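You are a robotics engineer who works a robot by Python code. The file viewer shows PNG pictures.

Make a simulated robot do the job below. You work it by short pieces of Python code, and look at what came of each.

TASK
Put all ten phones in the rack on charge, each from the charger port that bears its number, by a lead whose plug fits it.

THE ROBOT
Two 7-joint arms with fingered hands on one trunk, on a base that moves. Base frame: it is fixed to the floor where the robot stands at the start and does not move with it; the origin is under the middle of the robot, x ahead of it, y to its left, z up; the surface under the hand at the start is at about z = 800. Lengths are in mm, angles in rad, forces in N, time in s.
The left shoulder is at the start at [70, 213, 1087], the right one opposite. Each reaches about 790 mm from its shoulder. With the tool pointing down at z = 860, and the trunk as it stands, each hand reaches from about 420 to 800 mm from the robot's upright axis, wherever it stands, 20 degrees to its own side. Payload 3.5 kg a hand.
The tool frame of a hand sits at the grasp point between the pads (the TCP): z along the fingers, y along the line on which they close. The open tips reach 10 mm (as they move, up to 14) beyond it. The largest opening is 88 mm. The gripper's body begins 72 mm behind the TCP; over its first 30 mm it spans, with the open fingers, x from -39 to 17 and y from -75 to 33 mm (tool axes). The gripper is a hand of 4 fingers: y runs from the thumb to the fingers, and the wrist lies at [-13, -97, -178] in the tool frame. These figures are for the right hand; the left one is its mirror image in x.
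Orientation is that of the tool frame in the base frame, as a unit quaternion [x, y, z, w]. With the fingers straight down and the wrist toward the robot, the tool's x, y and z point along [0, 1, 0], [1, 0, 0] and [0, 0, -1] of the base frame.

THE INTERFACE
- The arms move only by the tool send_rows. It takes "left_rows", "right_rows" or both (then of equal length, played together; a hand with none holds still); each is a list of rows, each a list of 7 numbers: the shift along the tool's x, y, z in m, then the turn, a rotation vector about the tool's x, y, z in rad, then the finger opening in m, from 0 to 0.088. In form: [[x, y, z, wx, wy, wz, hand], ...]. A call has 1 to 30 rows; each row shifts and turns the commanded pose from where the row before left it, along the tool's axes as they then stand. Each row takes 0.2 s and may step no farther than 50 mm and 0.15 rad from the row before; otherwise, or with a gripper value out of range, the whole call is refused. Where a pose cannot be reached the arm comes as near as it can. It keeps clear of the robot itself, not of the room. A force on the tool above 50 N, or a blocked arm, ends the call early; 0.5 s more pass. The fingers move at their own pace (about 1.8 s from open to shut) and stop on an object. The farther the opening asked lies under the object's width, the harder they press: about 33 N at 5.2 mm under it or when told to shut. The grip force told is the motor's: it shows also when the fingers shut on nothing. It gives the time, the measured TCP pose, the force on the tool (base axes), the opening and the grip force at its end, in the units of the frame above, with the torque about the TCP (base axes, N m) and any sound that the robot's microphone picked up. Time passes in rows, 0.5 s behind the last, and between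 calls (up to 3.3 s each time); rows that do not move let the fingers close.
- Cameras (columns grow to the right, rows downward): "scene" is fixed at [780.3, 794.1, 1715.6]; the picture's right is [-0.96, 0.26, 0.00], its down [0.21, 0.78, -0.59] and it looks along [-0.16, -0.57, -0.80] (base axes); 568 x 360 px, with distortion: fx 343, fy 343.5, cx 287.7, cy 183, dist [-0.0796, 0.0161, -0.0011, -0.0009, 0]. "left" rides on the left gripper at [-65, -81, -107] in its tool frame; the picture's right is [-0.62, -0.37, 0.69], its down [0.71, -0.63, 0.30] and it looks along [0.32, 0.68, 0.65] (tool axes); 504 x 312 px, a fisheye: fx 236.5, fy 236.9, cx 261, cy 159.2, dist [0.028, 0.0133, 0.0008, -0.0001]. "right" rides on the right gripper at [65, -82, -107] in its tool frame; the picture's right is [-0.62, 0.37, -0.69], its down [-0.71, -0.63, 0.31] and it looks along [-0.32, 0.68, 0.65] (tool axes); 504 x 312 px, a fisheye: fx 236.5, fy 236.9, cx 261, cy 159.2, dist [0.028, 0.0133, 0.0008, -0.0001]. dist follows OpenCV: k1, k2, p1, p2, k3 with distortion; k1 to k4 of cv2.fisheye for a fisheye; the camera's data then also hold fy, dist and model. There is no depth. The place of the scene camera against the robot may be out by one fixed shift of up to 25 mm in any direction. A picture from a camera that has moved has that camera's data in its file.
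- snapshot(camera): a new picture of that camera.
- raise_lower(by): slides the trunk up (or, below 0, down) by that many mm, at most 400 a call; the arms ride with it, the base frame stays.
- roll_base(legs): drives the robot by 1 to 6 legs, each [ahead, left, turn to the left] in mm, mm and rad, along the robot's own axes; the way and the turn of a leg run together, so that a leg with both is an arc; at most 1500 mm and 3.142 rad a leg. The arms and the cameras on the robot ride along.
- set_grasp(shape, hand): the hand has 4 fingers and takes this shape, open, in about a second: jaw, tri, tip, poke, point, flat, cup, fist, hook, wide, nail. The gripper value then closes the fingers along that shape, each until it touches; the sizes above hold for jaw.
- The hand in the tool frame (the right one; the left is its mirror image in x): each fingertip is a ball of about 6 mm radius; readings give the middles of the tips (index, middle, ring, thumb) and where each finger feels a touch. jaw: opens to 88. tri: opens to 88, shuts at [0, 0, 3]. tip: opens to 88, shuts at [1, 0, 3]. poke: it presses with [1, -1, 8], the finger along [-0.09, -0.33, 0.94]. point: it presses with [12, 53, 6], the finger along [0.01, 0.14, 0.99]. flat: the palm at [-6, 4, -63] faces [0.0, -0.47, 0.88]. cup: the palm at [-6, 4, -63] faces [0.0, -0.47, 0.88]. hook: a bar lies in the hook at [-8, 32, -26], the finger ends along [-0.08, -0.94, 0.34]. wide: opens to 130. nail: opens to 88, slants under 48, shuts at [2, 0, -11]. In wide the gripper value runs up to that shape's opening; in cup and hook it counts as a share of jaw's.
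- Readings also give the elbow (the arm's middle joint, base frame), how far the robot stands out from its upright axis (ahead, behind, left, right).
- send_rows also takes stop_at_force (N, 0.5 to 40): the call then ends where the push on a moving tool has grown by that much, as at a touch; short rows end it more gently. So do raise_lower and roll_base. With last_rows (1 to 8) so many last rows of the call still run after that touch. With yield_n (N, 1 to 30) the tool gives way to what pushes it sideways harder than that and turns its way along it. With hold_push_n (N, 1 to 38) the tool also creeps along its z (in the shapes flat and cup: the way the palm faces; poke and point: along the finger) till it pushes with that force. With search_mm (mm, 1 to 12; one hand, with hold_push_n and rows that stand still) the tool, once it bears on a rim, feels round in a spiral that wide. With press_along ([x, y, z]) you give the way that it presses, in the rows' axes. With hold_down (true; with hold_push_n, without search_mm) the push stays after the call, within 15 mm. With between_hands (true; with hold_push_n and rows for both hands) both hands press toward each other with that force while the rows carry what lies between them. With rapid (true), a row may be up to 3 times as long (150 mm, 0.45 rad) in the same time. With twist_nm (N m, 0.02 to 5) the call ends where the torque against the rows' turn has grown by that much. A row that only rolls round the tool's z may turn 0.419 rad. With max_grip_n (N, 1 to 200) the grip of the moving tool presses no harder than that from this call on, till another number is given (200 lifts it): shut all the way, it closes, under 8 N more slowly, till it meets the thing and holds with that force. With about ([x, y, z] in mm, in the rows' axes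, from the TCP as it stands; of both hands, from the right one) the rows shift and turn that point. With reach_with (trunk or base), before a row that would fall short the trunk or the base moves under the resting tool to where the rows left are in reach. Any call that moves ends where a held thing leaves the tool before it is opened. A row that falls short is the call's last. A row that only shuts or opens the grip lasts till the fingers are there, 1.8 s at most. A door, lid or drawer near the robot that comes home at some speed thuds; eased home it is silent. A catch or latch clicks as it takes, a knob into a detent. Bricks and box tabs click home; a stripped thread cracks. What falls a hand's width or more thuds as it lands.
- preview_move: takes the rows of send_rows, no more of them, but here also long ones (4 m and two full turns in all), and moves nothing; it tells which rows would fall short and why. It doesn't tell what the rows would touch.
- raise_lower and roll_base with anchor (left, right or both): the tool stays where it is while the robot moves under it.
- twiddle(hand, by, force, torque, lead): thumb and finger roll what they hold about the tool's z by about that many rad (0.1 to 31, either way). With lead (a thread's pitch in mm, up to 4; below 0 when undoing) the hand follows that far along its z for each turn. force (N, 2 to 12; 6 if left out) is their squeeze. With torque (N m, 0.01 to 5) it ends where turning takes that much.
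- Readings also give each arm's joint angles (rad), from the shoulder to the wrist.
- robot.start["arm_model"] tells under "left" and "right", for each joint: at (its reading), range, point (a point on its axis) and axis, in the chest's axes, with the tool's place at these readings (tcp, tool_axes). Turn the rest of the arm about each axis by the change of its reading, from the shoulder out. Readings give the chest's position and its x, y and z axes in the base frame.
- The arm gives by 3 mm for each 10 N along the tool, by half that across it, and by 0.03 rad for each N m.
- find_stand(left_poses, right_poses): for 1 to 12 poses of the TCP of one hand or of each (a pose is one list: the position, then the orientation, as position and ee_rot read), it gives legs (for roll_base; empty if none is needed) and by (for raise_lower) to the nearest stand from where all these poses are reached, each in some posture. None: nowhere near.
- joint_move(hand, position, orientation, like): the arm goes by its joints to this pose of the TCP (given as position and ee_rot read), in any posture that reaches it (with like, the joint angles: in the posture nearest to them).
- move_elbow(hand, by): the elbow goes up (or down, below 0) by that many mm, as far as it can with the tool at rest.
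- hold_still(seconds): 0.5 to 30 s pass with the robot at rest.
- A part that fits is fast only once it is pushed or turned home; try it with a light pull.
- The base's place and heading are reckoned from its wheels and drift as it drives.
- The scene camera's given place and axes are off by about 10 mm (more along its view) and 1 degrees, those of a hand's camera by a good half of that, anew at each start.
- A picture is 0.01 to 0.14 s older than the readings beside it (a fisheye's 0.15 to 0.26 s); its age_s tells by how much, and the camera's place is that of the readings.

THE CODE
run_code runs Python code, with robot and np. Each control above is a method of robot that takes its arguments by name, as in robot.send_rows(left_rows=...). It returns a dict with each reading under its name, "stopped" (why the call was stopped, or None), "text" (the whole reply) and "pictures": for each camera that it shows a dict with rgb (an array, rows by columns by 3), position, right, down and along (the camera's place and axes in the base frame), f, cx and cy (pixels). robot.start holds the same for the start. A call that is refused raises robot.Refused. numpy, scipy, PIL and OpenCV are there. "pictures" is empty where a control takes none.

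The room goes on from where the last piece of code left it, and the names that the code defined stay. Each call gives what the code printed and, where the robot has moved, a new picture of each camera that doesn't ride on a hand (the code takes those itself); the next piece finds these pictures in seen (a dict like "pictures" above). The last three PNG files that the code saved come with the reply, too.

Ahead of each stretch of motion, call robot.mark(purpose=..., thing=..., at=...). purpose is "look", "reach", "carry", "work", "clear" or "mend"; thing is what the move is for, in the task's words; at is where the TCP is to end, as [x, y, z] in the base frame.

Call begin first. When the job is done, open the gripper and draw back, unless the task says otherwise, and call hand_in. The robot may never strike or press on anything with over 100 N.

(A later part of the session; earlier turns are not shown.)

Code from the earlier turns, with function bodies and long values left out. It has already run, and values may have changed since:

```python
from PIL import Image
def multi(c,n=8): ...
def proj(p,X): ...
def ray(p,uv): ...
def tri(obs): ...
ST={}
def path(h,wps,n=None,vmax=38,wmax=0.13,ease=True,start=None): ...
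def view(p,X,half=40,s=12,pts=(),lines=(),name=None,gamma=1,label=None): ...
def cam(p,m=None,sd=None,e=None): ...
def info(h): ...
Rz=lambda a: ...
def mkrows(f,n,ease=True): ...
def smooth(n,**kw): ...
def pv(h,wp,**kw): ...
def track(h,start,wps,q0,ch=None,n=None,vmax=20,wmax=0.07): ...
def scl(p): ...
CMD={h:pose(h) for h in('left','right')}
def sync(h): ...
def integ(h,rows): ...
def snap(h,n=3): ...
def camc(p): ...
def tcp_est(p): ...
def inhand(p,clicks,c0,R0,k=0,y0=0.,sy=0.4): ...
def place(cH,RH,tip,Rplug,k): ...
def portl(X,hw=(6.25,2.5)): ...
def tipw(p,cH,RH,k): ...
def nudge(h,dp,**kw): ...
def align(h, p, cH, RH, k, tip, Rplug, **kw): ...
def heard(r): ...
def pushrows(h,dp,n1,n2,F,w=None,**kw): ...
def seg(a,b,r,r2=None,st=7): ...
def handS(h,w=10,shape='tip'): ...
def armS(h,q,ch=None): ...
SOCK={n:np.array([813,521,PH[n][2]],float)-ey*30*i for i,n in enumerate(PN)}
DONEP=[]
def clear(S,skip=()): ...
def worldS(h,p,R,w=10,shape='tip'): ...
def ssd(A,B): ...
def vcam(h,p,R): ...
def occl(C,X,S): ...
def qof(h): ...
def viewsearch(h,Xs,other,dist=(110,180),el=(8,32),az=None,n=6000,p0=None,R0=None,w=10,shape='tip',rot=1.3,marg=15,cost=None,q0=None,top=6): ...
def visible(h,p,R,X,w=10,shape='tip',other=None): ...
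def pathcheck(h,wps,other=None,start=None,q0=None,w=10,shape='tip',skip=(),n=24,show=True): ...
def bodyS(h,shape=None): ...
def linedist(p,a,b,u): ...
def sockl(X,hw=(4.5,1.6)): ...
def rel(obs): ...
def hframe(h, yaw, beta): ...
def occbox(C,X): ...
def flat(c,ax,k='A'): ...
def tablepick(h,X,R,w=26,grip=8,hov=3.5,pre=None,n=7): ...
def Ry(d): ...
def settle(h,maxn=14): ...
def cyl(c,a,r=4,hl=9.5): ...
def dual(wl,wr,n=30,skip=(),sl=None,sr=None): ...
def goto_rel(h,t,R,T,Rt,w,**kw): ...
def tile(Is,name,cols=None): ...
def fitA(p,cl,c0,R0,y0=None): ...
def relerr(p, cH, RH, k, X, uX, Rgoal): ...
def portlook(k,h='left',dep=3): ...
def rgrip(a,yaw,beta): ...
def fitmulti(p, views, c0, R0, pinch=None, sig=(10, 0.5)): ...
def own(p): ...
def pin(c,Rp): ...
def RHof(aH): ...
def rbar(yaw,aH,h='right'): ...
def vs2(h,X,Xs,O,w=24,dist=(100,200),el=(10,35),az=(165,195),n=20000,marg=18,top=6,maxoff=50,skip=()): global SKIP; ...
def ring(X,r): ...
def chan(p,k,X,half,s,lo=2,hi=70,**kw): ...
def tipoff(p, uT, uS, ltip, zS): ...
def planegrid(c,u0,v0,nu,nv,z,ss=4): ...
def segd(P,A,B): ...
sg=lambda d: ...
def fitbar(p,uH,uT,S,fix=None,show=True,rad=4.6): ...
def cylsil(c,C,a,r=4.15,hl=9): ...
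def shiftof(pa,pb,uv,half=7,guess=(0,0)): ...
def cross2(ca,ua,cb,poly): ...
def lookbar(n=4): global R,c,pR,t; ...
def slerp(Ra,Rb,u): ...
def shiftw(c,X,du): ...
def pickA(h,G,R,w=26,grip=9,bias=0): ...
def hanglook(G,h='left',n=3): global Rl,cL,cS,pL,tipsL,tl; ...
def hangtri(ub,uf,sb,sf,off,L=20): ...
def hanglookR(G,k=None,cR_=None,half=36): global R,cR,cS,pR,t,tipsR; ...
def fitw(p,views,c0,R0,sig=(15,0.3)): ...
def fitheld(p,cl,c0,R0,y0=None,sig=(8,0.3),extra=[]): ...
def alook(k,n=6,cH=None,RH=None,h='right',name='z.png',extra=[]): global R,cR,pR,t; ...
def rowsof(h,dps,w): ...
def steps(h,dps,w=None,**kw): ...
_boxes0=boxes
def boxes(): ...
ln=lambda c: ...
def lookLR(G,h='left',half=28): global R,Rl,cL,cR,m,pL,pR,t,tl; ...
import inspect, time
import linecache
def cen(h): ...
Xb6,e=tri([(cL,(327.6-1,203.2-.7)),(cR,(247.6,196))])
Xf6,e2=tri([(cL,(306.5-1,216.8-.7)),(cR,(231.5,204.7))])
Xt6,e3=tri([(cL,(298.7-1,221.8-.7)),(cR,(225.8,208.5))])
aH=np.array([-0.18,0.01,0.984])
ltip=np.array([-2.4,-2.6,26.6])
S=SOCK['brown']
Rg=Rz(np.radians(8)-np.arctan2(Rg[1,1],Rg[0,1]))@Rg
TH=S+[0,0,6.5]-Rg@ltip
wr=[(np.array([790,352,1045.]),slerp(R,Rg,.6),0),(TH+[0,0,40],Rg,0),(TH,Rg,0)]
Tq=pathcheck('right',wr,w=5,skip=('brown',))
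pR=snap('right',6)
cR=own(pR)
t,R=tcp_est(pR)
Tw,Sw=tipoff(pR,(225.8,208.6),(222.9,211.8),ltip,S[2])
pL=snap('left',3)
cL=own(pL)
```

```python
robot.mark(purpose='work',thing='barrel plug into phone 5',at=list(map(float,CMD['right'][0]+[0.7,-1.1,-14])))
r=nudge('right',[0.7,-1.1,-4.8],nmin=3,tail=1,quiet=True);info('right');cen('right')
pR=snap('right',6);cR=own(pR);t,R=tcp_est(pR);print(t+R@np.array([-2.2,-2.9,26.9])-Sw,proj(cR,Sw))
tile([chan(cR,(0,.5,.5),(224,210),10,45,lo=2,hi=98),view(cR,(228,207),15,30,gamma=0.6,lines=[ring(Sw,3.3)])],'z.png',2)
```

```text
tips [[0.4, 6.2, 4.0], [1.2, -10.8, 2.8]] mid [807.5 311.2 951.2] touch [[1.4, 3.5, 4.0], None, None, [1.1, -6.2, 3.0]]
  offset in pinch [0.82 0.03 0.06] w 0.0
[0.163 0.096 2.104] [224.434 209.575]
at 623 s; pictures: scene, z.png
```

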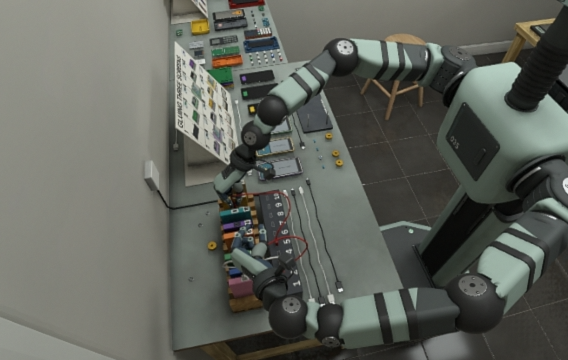

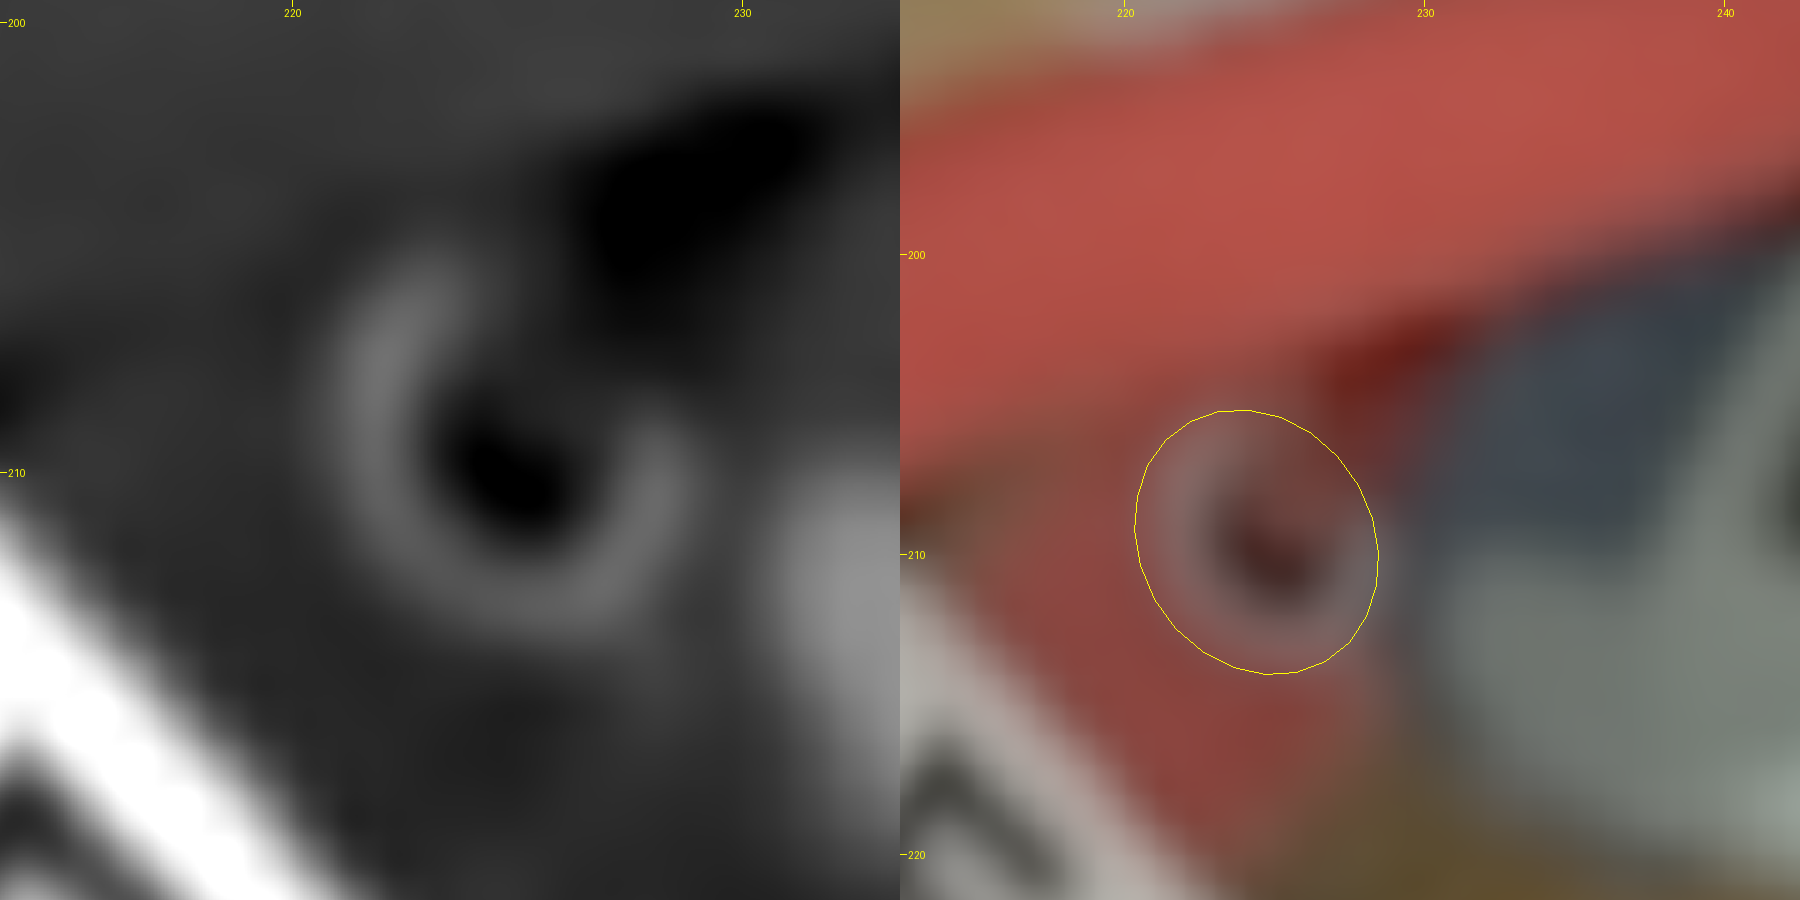

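```python
Tw,Sw=tipoff(pR,(225.9,208.0),(225,209.3),np.array([-2.2,-2.9,26.9]),S[2]);z0=t[2]
r=nudge('right',[0.2,-0.3,-7],nmin=4,stop_at_force=3.5);info('right');cen('right')
pR=snap('right',6);cR=own(pR);t,R=tcp_est(pR);print('down',z0-t[2],t+R@np.array([-2.2,-2.9,26.9])-Sw,proj(cR,Sw))
tile([chan(cR,(0,.5,.5),(226,208),10,45,lo=2,hi=98),view(cR,(236,202),22,20,gamma=0.6,lines=[ring(Sw,3.3)])],'z.png',2)
```

```text
tip [807.5 312.4 927.5] in hand [-2.  -2.6 26.8] sock [807.5 311.9 925.3] tip-sock [-0.   0.5  2.2]
t 624.2 stopped=None
 right p=[809.9, 309.2, 949.2] F=[-0.1, -0.9, 3.5] w=0.0 g=4.9 q=[ 1.77  0.28  1.14  0.99  0.73 -0.09 -0.8 ]
   touch [[0.3, 2.7, 4.3], None, None, [0.5, -6.7, 3.4]]
  err right [-1.   2.1  2.6] [ 0.1 -0.3  0.3]
  tips [[0.4, 6.2, 4.0], [1.0, -10.4, 2.7]] mid [807.6 310.2 946. ] touch [[0.3, 2.7, 4.3], None, None, [0.5, -6.7, 3.4]]
  offset in pinch [-0.49 -0.08  0.81] w 0.0
down 4.890874201226097 [-0.496 -0.525 -2.804] [227.545 206.555]
at 624 s; pictures: scene, z.png
```

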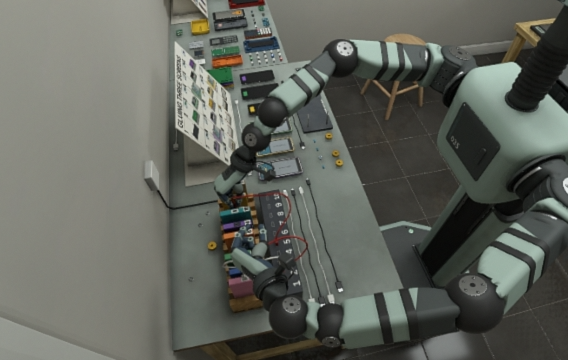

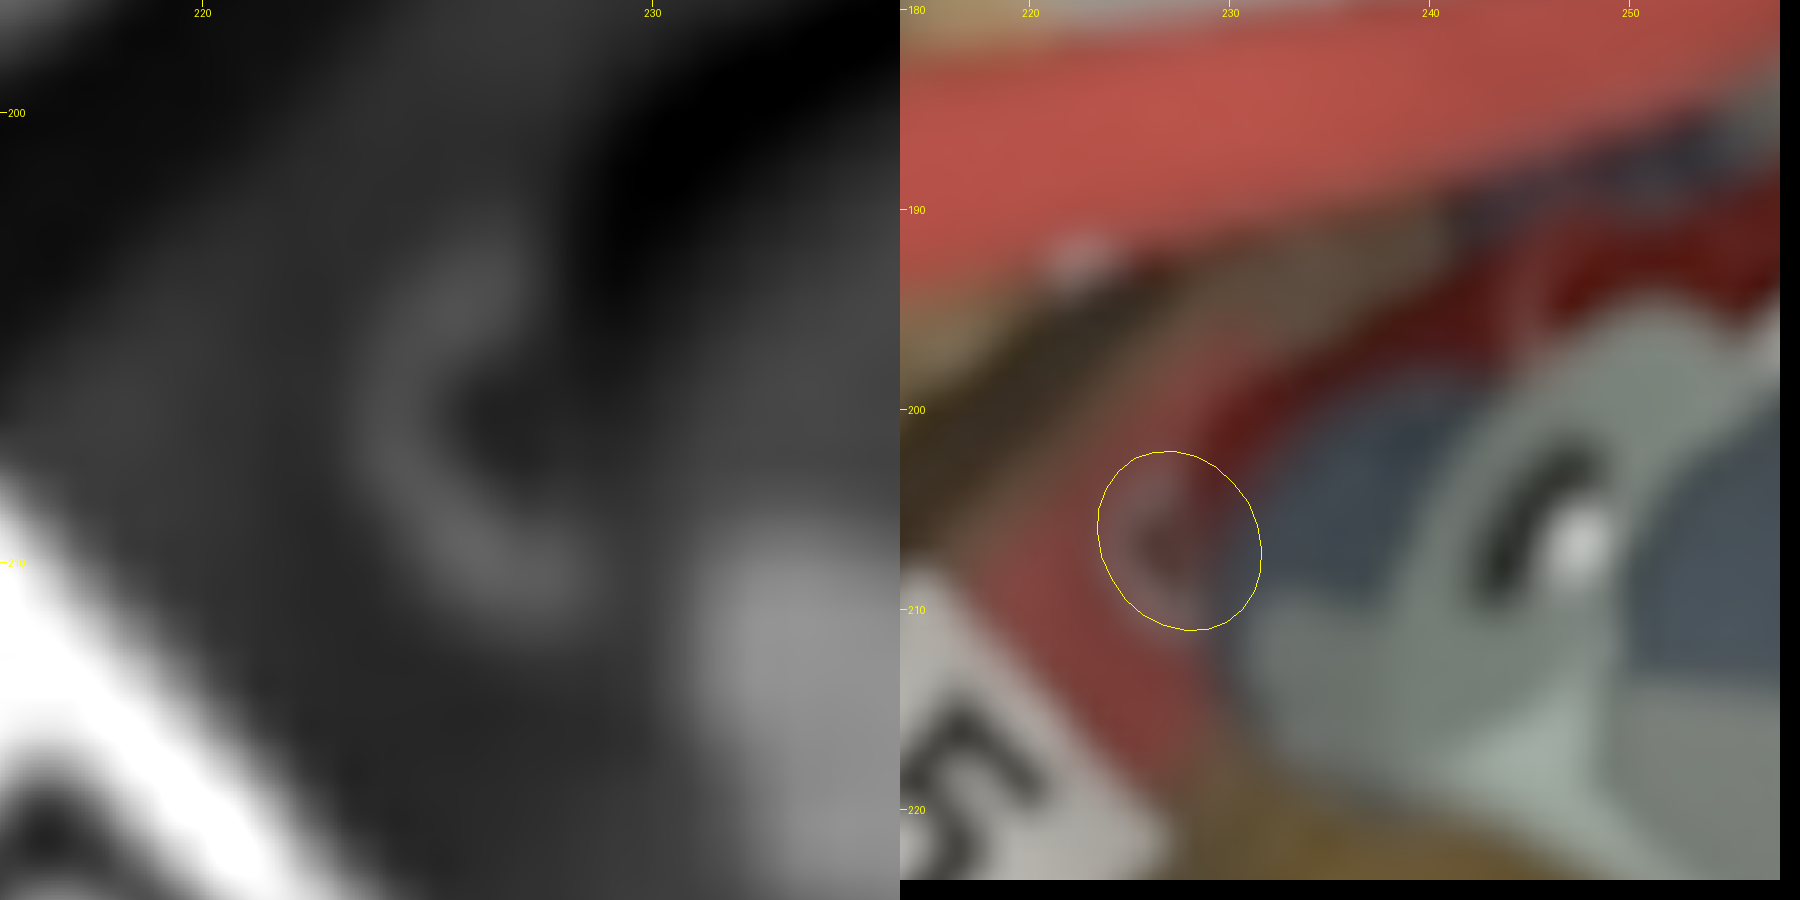

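```python
r=steps('right',[[0,0,0],[0,-0.3,-2],[0,-0.3,-2],[0,-0.3,-2],[0,0,0]],0,max_grip_n=8);cen('right')
pR=snap('right',4);cR=own(pR);t,R=tcp_est(pR);print('down',z0-t[2],t+R@np.array([-2.2,-2.9,26.9])-Sw,proj(cR,Sw))
tile([chan(cR,(0,.5,.5),(226,208),10,45,lo=2,hi=98),view(cR,(236,202),22,20,gamma=0.6,lines=[ring(Sw,3.3)])],'z.png',2)
```

```text
t 625.4 stopped=None
 right p=[810.5, 308.1, 946.3] F=[0.6, 0.8, 8.6] w=0.0 g=7.7 q=[ 1.76  0.28  1.14  0.98  0.72 -0.09 -0.8 ]
   touch [[0.8, 3.2, 4.3], None, None, [1.0, -5.9, 2.5]]
  tips [[0.4, 6.2, 4.0], [1.0, -10.4, 2.7]] mid [808.2 309.1 943.1] touch [[0.8, 3.2, 4.3], None, None, [1.0, -5.9, 2.5]]
  offset in pinch [ 0.38  0.01 -0.01] w 0.0
down 7.593791859009457 [ 1.242 -1.268 -5.511] [227.259 206.328]
at 625 s; pictures: scene, z.png
```

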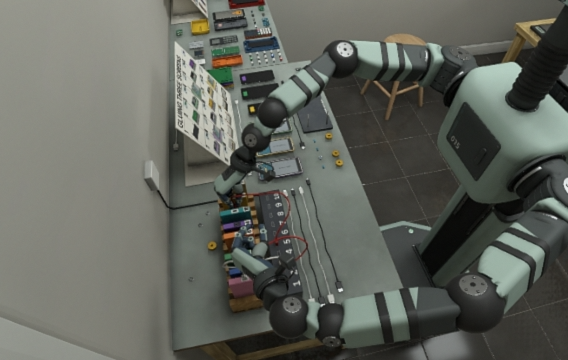

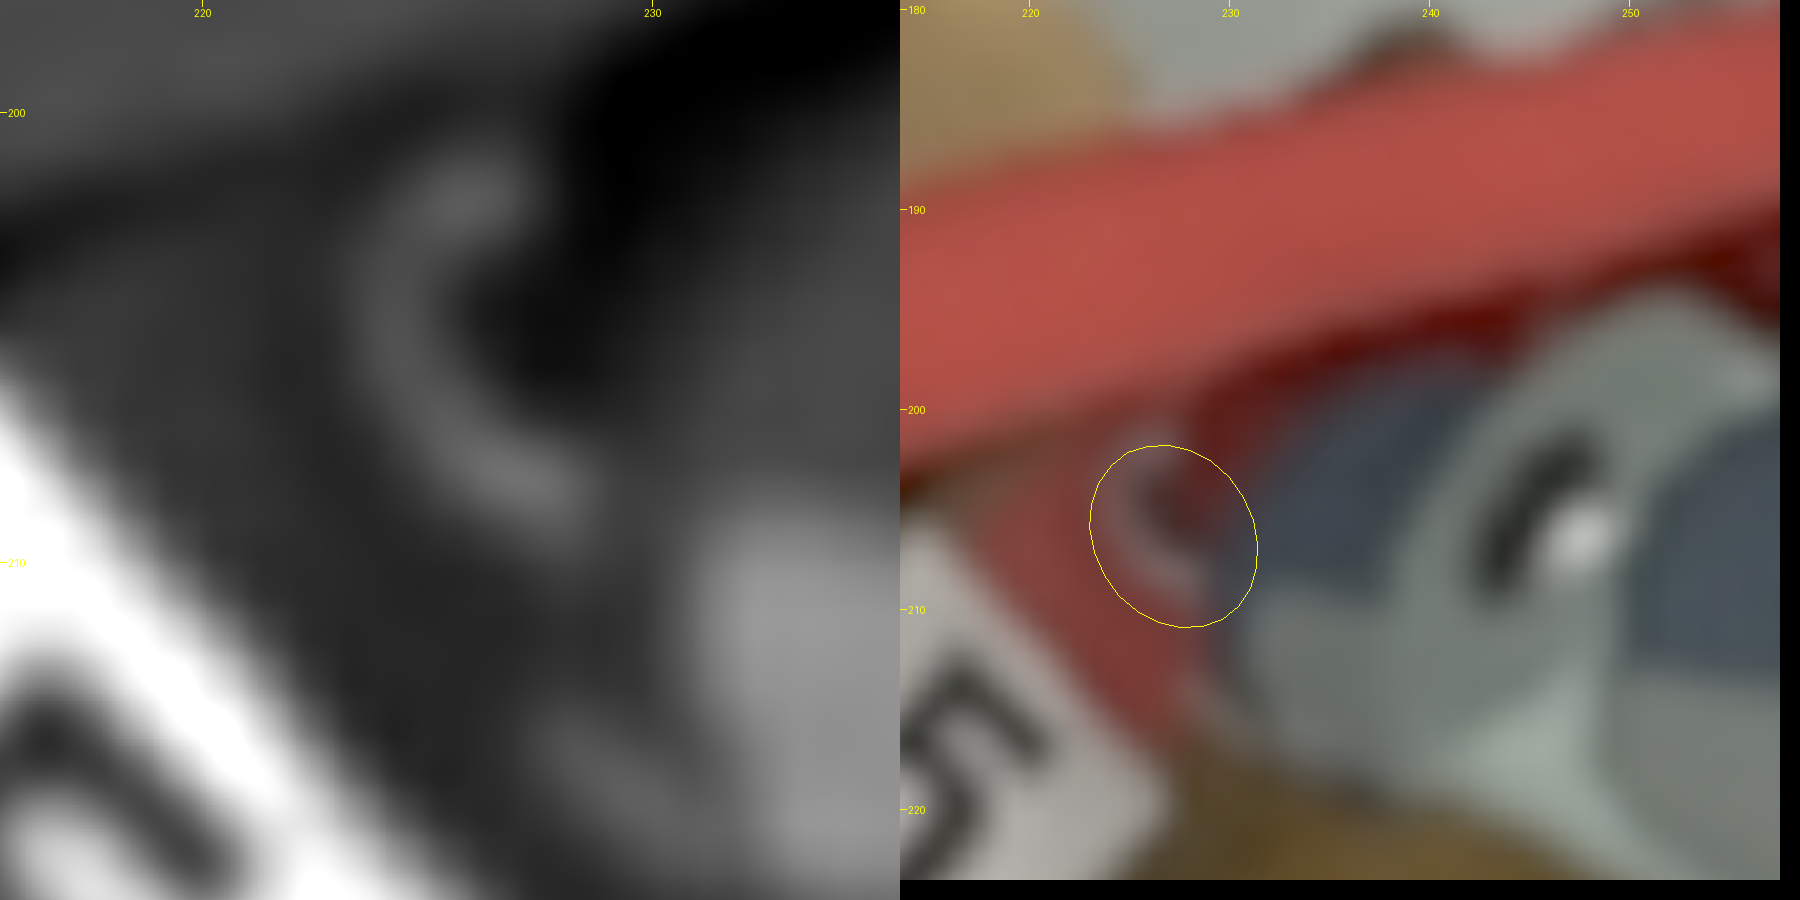

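```python
r=steps('right',[[-0.3,0,-2],[-0.3,0,-2],[0,0,0]],0,max_grip_n=9);cen('right');print(r.get('heard'))
pR=snap('right',4);cR=own(pR);t,R=tcp_est(pR);print('down',z0-t[2],t+R@np.array([-2.2,-2.9,26.9])-Sw,proj(cR,Sw))
tile([chan(cR,(0,.5,.5),(226,208),10,45,lo=2,hi=98),view(cR,(236,202),22,20,gamma=0.6,lines=[ring(Sw,3.3)])],'z.png',2)
```

```text
t 626.1 stopped=None
 right p=[812.0, 307.5, 944.2] F=[0.6, -0.2, 9.5] w=0.0 g=9.0 q=[ 1.76  0.29  1.14  0.99  0.71 -0.09 -0.8 ]
   touch [[1.7, 2.2, 4.0], None, None, [1.3, -6.1, 2.7]]
  tips [[1.4, 4.7, 4.3], [1.0, -10.4, 2.7]] mid [808.9 308.9 941. ] touch [[1.7, 2.2, 4.0], None, None, [1.3, -6.1, 2.7]]
  offset in pinch [ 0.46  0.03 -0.41] w 0.0
None
down 10.413008608389987 [ 0.398 -1.545 -8.331] [229.592 204.092]
at 626 s; pictures: scene, z.png
```

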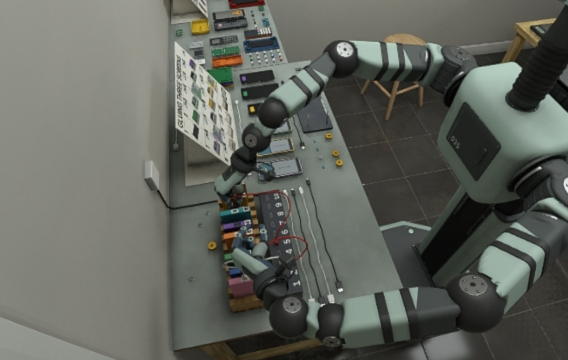

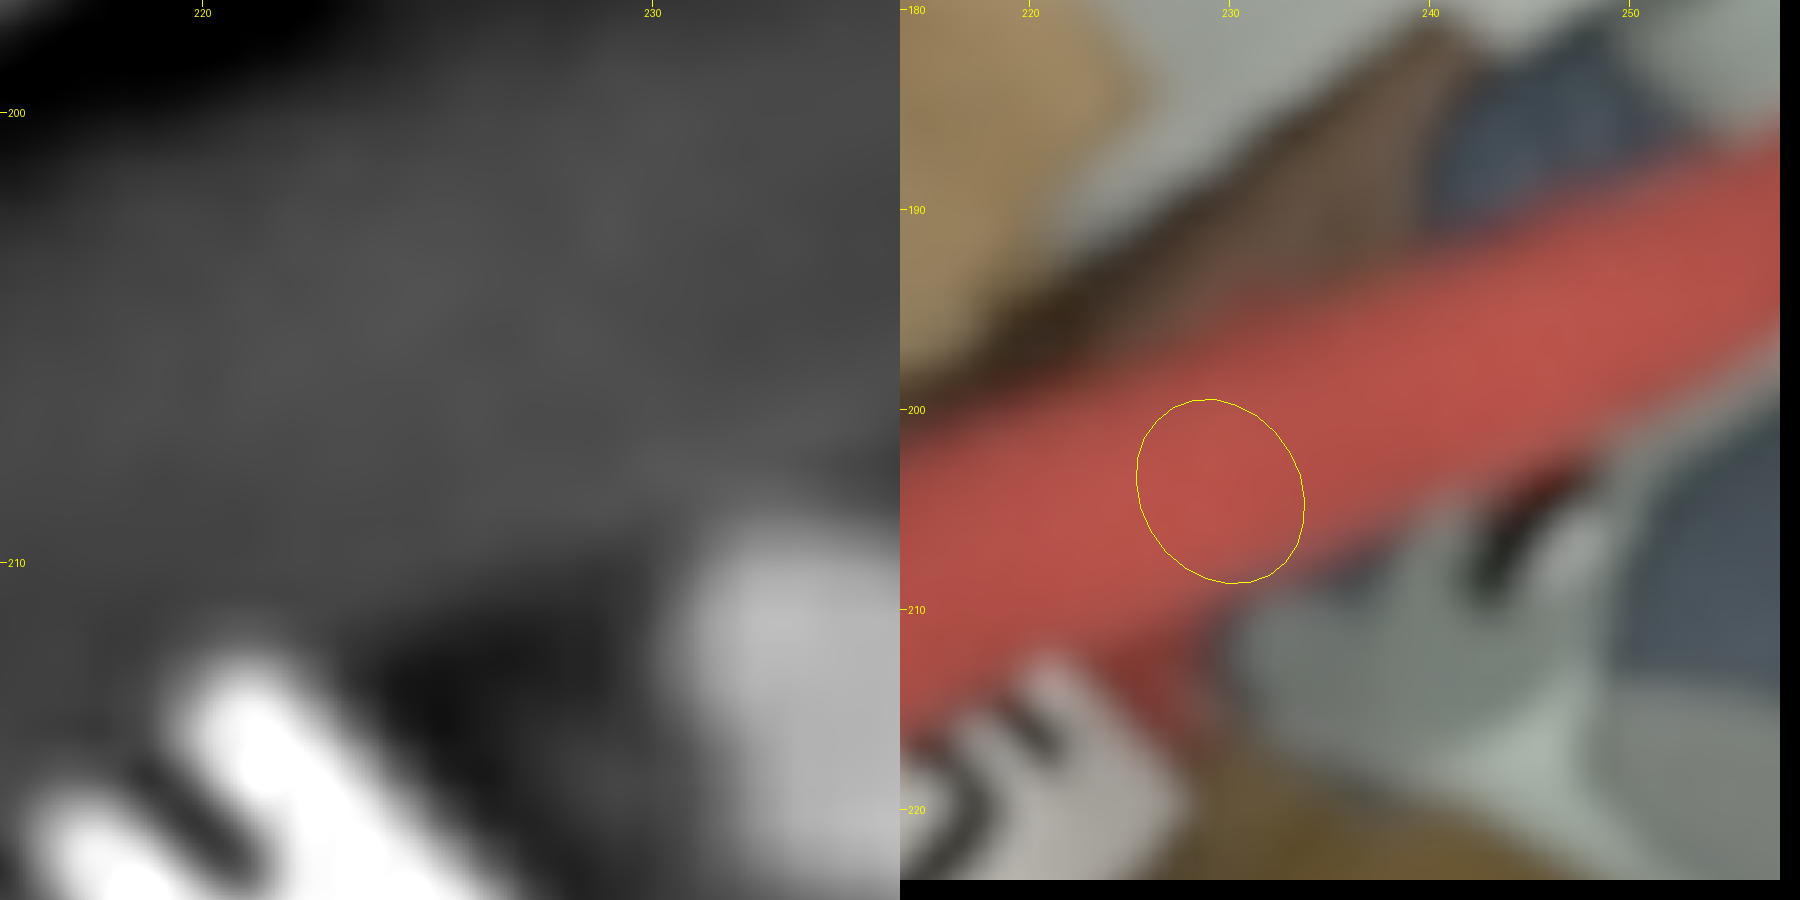

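```python
print(ST['heard'])
r=steps('right',[[-0.3,0,-1.5],[-0.3,0,-1.5],[0,0,0]],0,max_grip_n=9);cen('right');print(r.get('heard'))
pR=snap('right',4);cR=own(pR);t,R=tcp_est(pR);print('down',z0-t[2],t+R@np.array([-2.2,-2.9,26.9])-Sw,proj(cR,Sw))
tile([chan(cR,(0,.5,.5),(226,208),10,45,lo=2,hi=98),view(cR,(236,202),22,20,gamma=0.6,lines=[ring(Sw,3.3)])],'z.png',2)
```

```text
snap
t 626.9 stopped=None
 right p=[811.1, 308.0, 939.9] F=[0.2, -0.7, 9.7] w=0.0 g=9.1 q=[ 1.75  0.28  1.14  0.98  0.71 -0.09 -0.8 ]
   touch [[2.7, 1.7, 3.8], None, None, [0.6, -7.1, 2.7]]
 heard: snap
  tips [[3.2, 5.0, 3.9], [1.0, -10.4, 2.7]] mid [808.  310.3 937. ] touch [[2.7, 1.7, 3.8], None, None, [0.6, -7.1, 2.7]]
  offset in pinch [-0.73  0.11 -0.07] w 0.0
snap
down 13.83127626930343 [  0.278  -1.287 -11.749] [232.384 202.831]
at 627 s; pictures: scene, z.png
```

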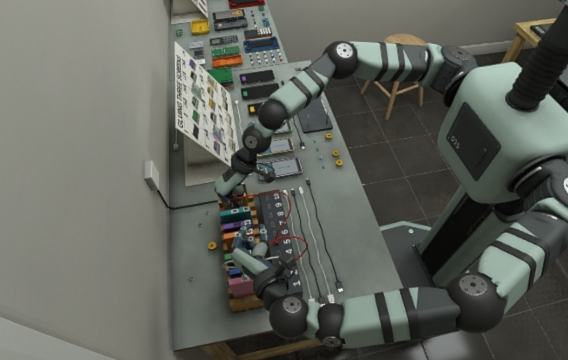

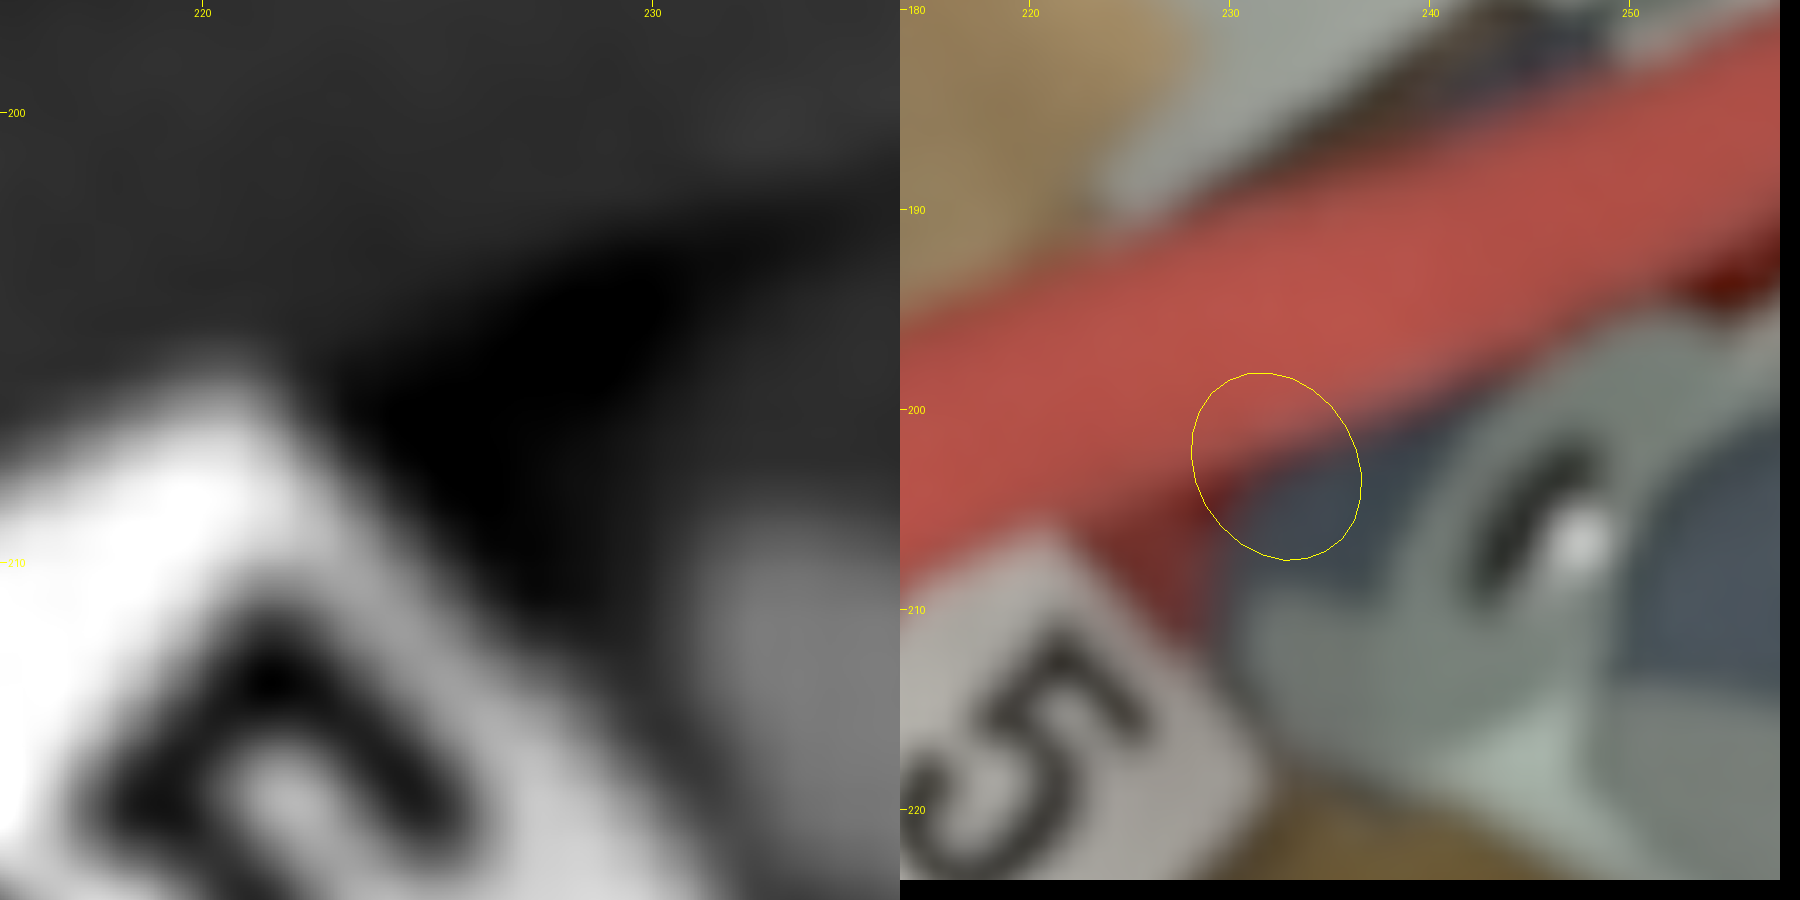

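```python
DONEP.append('brown')
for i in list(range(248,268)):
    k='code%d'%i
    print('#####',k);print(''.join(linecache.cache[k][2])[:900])
```

```text
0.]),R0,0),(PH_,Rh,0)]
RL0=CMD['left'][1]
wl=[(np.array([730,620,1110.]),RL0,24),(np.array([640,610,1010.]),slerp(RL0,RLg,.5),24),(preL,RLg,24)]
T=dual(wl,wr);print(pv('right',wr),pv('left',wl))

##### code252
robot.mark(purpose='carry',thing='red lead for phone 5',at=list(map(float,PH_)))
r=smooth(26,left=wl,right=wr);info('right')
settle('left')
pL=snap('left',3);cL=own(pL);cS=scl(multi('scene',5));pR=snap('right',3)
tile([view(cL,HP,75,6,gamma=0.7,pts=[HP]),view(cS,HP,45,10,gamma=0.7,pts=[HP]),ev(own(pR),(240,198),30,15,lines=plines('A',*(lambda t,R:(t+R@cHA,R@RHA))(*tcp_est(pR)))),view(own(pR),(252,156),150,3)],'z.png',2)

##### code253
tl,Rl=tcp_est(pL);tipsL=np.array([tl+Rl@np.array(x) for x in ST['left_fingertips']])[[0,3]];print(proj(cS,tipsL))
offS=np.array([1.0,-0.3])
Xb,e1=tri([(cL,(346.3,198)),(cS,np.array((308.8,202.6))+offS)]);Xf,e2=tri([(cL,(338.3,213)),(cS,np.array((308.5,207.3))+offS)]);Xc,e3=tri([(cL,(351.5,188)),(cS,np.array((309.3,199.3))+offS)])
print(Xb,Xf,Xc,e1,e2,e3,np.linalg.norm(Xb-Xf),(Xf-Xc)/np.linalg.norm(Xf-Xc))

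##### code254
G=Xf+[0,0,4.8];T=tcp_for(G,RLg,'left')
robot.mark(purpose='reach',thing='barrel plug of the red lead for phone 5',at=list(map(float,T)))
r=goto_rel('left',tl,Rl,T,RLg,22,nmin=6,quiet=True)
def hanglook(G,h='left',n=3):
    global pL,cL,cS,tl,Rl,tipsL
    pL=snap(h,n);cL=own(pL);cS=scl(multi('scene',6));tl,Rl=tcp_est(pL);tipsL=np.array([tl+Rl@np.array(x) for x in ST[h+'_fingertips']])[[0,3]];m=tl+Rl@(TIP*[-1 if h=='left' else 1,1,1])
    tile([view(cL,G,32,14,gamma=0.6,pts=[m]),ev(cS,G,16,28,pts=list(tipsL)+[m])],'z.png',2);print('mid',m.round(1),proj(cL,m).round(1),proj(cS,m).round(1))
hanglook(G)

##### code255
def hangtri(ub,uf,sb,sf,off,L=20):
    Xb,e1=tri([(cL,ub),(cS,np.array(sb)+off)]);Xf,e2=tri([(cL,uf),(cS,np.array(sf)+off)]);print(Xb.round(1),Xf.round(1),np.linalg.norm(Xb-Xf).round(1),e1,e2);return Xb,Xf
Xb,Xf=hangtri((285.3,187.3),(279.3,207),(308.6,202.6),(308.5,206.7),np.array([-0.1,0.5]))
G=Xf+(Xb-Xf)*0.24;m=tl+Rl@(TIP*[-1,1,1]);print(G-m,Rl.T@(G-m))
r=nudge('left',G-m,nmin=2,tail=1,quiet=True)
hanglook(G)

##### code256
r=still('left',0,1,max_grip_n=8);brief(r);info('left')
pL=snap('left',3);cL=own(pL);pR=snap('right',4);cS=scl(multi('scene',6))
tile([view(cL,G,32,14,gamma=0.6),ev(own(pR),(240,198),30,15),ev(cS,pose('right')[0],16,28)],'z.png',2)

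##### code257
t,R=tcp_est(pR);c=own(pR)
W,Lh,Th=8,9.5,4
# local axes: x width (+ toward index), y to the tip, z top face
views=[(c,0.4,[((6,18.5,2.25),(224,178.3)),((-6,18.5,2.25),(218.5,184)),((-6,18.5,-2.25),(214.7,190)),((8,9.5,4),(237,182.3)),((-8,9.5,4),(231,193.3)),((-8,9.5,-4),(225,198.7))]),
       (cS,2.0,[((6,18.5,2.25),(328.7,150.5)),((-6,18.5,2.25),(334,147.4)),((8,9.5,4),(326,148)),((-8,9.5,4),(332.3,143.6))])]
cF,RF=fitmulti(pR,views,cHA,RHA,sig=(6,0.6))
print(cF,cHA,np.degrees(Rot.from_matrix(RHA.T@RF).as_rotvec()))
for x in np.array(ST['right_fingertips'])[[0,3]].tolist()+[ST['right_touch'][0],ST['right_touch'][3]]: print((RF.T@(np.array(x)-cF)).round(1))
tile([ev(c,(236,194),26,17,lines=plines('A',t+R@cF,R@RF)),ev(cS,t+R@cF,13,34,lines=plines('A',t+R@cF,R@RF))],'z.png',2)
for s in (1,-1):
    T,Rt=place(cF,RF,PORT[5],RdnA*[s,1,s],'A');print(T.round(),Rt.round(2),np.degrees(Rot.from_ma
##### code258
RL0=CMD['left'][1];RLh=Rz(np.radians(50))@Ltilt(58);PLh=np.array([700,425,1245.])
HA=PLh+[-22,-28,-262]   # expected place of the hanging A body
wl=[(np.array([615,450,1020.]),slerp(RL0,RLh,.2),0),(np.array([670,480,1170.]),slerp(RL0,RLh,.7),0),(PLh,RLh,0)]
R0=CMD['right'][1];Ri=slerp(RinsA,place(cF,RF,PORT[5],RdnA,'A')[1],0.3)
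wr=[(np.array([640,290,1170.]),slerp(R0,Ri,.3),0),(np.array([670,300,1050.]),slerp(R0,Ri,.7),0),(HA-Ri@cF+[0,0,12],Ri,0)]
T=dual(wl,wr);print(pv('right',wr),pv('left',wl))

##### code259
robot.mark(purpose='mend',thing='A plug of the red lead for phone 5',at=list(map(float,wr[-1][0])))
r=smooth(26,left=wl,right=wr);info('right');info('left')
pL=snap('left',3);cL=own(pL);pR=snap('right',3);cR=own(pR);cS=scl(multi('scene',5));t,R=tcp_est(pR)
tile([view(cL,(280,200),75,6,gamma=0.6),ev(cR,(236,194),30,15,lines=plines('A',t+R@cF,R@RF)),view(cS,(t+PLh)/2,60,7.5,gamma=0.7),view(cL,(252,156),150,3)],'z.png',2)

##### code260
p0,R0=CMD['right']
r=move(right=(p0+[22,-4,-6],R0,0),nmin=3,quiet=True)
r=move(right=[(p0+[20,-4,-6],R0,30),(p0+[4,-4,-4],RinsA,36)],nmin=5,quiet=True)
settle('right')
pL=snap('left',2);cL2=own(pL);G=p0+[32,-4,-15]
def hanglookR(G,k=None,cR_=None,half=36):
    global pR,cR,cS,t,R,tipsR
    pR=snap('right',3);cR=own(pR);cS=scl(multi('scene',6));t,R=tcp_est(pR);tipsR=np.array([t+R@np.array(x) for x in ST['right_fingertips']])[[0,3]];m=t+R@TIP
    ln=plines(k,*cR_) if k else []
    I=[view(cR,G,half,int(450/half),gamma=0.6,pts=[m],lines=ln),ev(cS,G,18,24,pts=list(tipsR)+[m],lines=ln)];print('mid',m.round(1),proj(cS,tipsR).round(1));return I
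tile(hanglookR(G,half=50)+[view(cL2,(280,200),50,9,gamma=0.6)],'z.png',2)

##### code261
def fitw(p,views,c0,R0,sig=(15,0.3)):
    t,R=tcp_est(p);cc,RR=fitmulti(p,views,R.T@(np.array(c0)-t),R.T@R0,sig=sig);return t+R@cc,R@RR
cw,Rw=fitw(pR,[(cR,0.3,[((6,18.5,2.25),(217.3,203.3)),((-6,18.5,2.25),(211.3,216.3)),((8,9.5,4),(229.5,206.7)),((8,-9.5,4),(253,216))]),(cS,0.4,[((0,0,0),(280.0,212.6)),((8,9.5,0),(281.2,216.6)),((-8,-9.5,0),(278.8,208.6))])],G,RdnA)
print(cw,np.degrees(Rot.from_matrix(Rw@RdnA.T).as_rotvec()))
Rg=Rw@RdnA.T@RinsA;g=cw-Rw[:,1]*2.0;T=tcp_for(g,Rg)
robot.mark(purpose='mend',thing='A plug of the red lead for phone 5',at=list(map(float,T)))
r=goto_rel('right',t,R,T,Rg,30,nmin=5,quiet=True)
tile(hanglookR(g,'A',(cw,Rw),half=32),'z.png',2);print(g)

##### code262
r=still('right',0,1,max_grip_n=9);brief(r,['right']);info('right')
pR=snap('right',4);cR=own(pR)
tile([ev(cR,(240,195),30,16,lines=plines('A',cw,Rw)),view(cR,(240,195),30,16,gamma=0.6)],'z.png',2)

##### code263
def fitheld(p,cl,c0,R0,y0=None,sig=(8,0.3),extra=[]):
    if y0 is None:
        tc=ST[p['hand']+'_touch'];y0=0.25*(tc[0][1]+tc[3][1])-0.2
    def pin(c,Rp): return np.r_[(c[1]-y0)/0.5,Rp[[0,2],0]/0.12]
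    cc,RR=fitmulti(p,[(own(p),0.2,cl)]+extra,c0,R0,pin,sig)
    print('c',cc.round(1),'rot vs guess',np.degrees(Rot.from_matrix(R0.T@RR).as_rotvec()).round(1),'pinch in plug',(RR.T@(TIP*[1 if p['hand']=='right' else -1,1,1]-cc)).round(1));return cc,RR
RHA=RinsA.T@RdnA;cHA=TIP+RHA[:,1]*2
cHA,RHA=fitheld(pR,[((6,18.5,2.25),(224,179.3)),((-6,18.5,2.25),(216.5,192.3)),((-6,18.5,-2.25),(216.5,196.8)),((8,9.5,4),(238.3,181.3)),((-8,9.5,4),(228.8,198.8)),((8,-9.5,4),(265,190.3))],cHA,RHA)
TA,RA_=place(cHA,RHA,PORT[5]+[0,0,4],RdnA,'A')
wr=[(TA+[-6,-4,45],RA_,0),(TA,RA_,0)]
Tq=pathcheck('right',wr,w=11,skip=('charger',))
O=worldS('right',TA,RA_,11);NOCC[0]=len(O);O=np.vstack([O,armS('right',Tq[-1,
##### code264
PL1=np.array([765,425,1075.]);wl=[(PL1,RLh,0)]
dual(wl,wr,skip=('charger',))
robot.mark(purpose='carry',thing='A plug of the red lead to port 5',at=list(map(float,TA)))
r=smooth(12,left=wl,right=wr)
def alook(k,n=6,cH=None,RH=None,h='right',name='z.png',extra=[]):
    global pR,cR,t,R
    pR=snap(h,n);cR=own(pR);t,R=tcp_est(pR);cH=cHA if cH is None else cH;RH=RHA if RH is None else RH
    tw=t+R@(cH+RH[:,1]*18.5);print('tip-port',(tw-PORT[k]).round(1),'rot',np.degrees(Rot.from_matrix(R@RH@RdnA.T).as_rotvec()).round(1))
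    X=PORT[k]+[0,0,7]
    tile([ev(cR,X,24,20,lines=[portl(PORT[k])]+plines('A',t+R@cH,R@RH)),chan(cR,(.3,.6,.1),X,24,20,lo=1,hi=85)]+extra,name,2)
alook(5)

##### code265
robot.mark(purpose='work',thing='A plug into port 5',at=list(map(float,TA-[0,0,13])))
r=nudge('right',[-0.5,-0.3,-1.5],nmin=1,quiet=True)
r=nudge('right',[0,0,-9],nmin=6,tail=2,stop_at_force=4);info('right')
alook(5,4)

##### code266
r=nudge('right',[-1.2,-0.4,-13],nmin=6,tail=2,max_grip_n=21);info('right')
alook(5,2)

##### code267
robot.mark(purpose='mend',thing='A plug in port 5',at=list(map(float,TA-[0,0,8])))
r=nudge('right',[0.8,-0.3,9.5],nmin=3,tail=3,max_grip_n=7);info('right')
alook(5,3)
at 627 s; pictures: none, as the robot has not moved
```

```python
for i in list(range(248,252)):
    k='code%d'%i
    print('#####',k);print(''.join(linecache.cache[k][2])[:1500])
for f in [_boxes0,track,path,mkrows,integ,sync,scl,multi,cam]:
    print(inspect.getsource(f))
cS=scl(multi('scene',6))
view(cS,(700,400,880),75,12,gamma=0.8,name='s.png')
```

```text
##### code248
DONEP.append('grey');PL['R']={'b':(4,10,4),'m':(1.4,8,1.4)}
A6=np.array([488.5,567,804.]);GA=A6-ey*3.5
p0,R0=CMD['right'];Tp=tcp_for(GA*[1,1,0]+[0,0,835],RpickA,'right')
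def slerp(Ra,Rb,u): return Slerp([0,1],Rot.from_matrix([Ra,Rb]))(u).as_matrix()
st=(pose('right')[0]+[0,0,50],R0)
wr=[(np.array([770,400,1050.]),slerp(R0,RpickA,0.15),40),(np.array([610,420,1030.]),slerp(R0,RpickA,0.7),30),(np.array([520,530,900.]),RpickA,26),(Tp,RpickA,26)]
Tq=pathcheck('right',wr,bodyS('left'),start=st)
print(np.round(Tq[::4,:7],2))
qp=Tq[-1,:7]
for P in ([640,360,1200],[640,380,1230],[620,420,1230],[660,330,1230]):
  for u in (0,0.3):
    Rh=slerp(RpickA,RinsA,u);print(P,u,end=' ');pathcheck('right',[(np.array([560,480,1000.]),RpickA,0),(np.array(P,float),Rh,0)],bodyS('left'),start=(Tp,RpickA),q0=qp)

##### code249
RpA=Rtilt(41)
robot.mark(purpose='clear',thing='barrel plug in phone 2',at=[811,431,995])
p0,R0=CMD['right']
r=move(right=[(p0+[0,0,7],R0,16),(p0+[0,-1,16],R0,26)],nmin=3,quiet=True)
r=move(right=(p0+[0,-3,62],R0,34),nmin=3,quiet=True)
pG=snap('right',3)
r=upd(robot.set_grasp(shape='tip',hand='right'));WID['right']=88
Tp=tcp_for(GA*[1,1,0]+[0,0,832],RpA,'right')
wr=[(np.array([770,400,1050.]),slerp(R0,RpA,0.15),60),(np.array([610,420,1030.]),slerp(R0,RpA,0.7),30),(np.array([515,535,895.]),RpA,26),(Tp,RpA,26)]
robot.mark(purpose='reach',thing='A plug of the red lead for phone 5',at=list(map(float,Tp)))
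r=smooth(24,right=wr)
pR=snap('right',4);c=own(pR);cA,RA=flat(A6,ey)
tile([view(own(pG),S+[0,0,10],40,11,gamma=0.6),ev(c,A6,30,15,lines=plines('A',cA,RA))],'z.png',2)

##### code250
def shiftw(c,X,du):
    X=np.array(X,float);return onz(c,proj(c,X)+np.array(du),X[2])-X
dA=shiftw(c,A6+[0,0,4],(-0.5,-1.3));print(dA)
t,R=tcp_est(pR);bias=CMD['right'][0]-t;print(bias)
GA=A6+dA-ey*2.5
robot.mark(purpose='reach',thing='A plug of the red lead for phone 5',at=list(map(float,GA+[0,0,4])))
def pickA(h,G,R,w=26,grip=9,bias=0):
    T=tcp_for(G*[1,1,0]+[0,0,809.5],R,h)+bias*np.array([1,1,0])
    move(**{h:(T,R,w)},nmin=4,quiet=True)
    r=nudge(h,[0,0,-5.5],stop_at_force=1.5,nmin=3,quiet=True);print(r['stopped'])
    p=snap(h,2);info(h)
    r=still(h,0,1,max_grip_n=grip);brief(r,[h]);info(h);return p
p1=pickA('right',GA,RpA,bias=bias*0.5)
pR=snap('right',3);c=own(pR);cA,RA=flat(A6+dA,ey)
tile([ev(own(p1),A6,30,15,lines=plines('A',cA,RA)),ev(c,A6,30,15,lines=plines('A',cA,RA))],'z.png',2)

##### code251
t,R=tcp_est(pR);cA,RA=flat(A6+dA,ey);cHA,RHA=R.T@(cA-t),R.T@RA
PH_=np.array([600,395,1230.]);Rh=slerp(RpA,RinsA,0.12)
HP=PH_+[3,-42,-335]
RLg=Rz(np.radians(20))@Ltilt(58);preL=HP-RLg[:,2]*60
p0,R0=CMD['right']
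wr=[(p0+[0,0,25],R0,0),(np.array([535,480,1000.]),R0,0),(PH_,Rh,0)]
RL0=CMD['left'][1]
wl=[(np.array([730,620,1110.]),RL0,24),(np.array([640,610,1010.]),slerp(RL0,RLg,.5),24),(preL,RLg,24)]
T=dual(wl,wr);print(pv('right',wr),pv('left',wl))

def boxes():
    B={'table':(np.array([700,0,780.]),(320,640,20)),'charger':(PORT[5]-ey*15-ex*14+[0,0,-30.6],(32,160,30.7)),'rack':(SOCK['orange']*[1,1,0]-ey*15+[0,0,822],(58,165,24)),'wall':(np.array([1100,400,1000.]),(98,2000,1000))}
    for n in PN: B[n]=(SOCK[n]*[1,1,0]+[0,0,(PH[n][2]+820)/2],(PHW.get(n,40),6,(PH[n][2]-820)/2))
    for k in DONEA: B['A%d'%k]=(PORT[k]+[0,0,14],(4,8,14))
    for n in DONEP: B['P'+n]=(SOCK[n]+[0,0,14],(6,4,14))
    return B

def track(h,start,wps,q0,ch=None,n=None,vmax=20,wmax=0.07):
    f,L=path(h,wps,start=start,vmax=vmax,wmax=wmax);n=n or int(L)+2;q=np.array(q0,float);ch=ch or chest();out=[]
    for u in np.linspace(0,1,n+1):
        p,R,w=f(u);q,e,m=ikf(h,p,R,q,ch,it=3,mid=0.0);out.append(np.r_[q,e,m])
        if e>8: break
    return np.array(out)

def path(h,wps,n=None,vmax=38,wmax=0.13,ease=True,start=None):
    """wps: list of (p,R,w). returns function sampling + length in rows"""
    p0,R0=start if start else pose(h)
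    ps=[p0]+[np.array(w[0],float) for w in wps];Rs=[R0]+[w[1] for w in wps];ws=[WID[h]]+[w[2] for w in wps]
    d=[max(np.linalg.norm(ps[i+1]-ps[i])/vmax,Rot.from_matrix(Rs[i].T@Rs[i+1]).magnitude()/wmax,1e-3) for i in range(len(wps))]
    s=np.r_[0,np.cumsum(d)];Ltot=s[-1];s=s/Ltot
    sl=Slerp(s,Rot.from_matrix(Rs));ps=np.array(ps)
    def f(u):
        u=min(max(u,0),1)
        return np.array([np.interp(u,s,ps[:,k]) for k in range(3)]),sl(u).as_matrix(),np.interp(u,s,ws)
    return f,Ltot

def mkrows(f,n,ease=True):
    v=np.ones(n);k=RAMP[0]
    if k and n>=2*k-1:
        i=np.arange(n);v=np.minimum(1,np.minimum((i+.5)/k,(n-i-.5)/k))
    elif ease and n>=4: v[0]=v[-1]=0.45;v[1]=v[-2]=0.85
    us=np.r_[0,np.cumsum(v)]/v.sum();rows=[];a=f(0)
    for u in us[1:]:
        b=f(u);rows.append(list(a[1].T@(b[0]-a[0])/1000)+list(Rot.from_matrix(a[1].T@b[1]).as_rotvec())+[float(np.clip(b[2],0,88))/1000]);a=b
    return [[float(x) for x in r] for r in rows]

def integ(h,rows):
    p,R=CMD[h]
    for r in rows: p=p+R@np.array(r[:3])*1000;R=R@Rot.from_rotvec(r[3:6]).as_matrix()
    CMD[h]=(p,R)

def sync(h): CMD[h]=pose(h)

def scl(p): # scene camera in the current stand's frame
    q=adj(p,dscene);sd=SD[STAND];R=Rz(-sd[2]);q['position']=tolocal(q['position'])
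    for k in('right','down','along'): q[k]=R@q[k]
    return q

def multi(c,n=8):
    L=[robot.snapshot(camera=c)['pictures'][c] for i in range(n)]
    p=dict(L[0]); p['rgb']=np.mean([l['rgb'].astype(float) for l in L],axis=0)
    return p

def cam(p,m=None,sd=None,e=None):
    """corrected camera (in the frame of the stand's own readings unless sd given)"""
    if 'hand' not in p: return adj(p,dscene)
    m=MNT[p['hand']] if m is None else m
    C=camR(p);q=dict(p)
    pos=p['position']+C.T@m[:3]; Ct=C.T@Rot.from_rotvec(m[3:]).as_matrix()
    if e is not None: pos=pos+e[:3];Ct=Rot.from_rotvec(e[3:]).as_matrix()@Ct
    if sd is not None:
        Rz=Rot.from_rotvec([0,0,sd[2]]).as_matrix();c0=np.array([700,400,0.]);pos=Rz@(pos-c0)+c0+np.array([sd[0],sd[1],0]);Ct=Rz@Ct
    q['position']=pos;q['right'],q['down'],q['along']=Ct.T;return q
at 627 s; pictures: s.png
```

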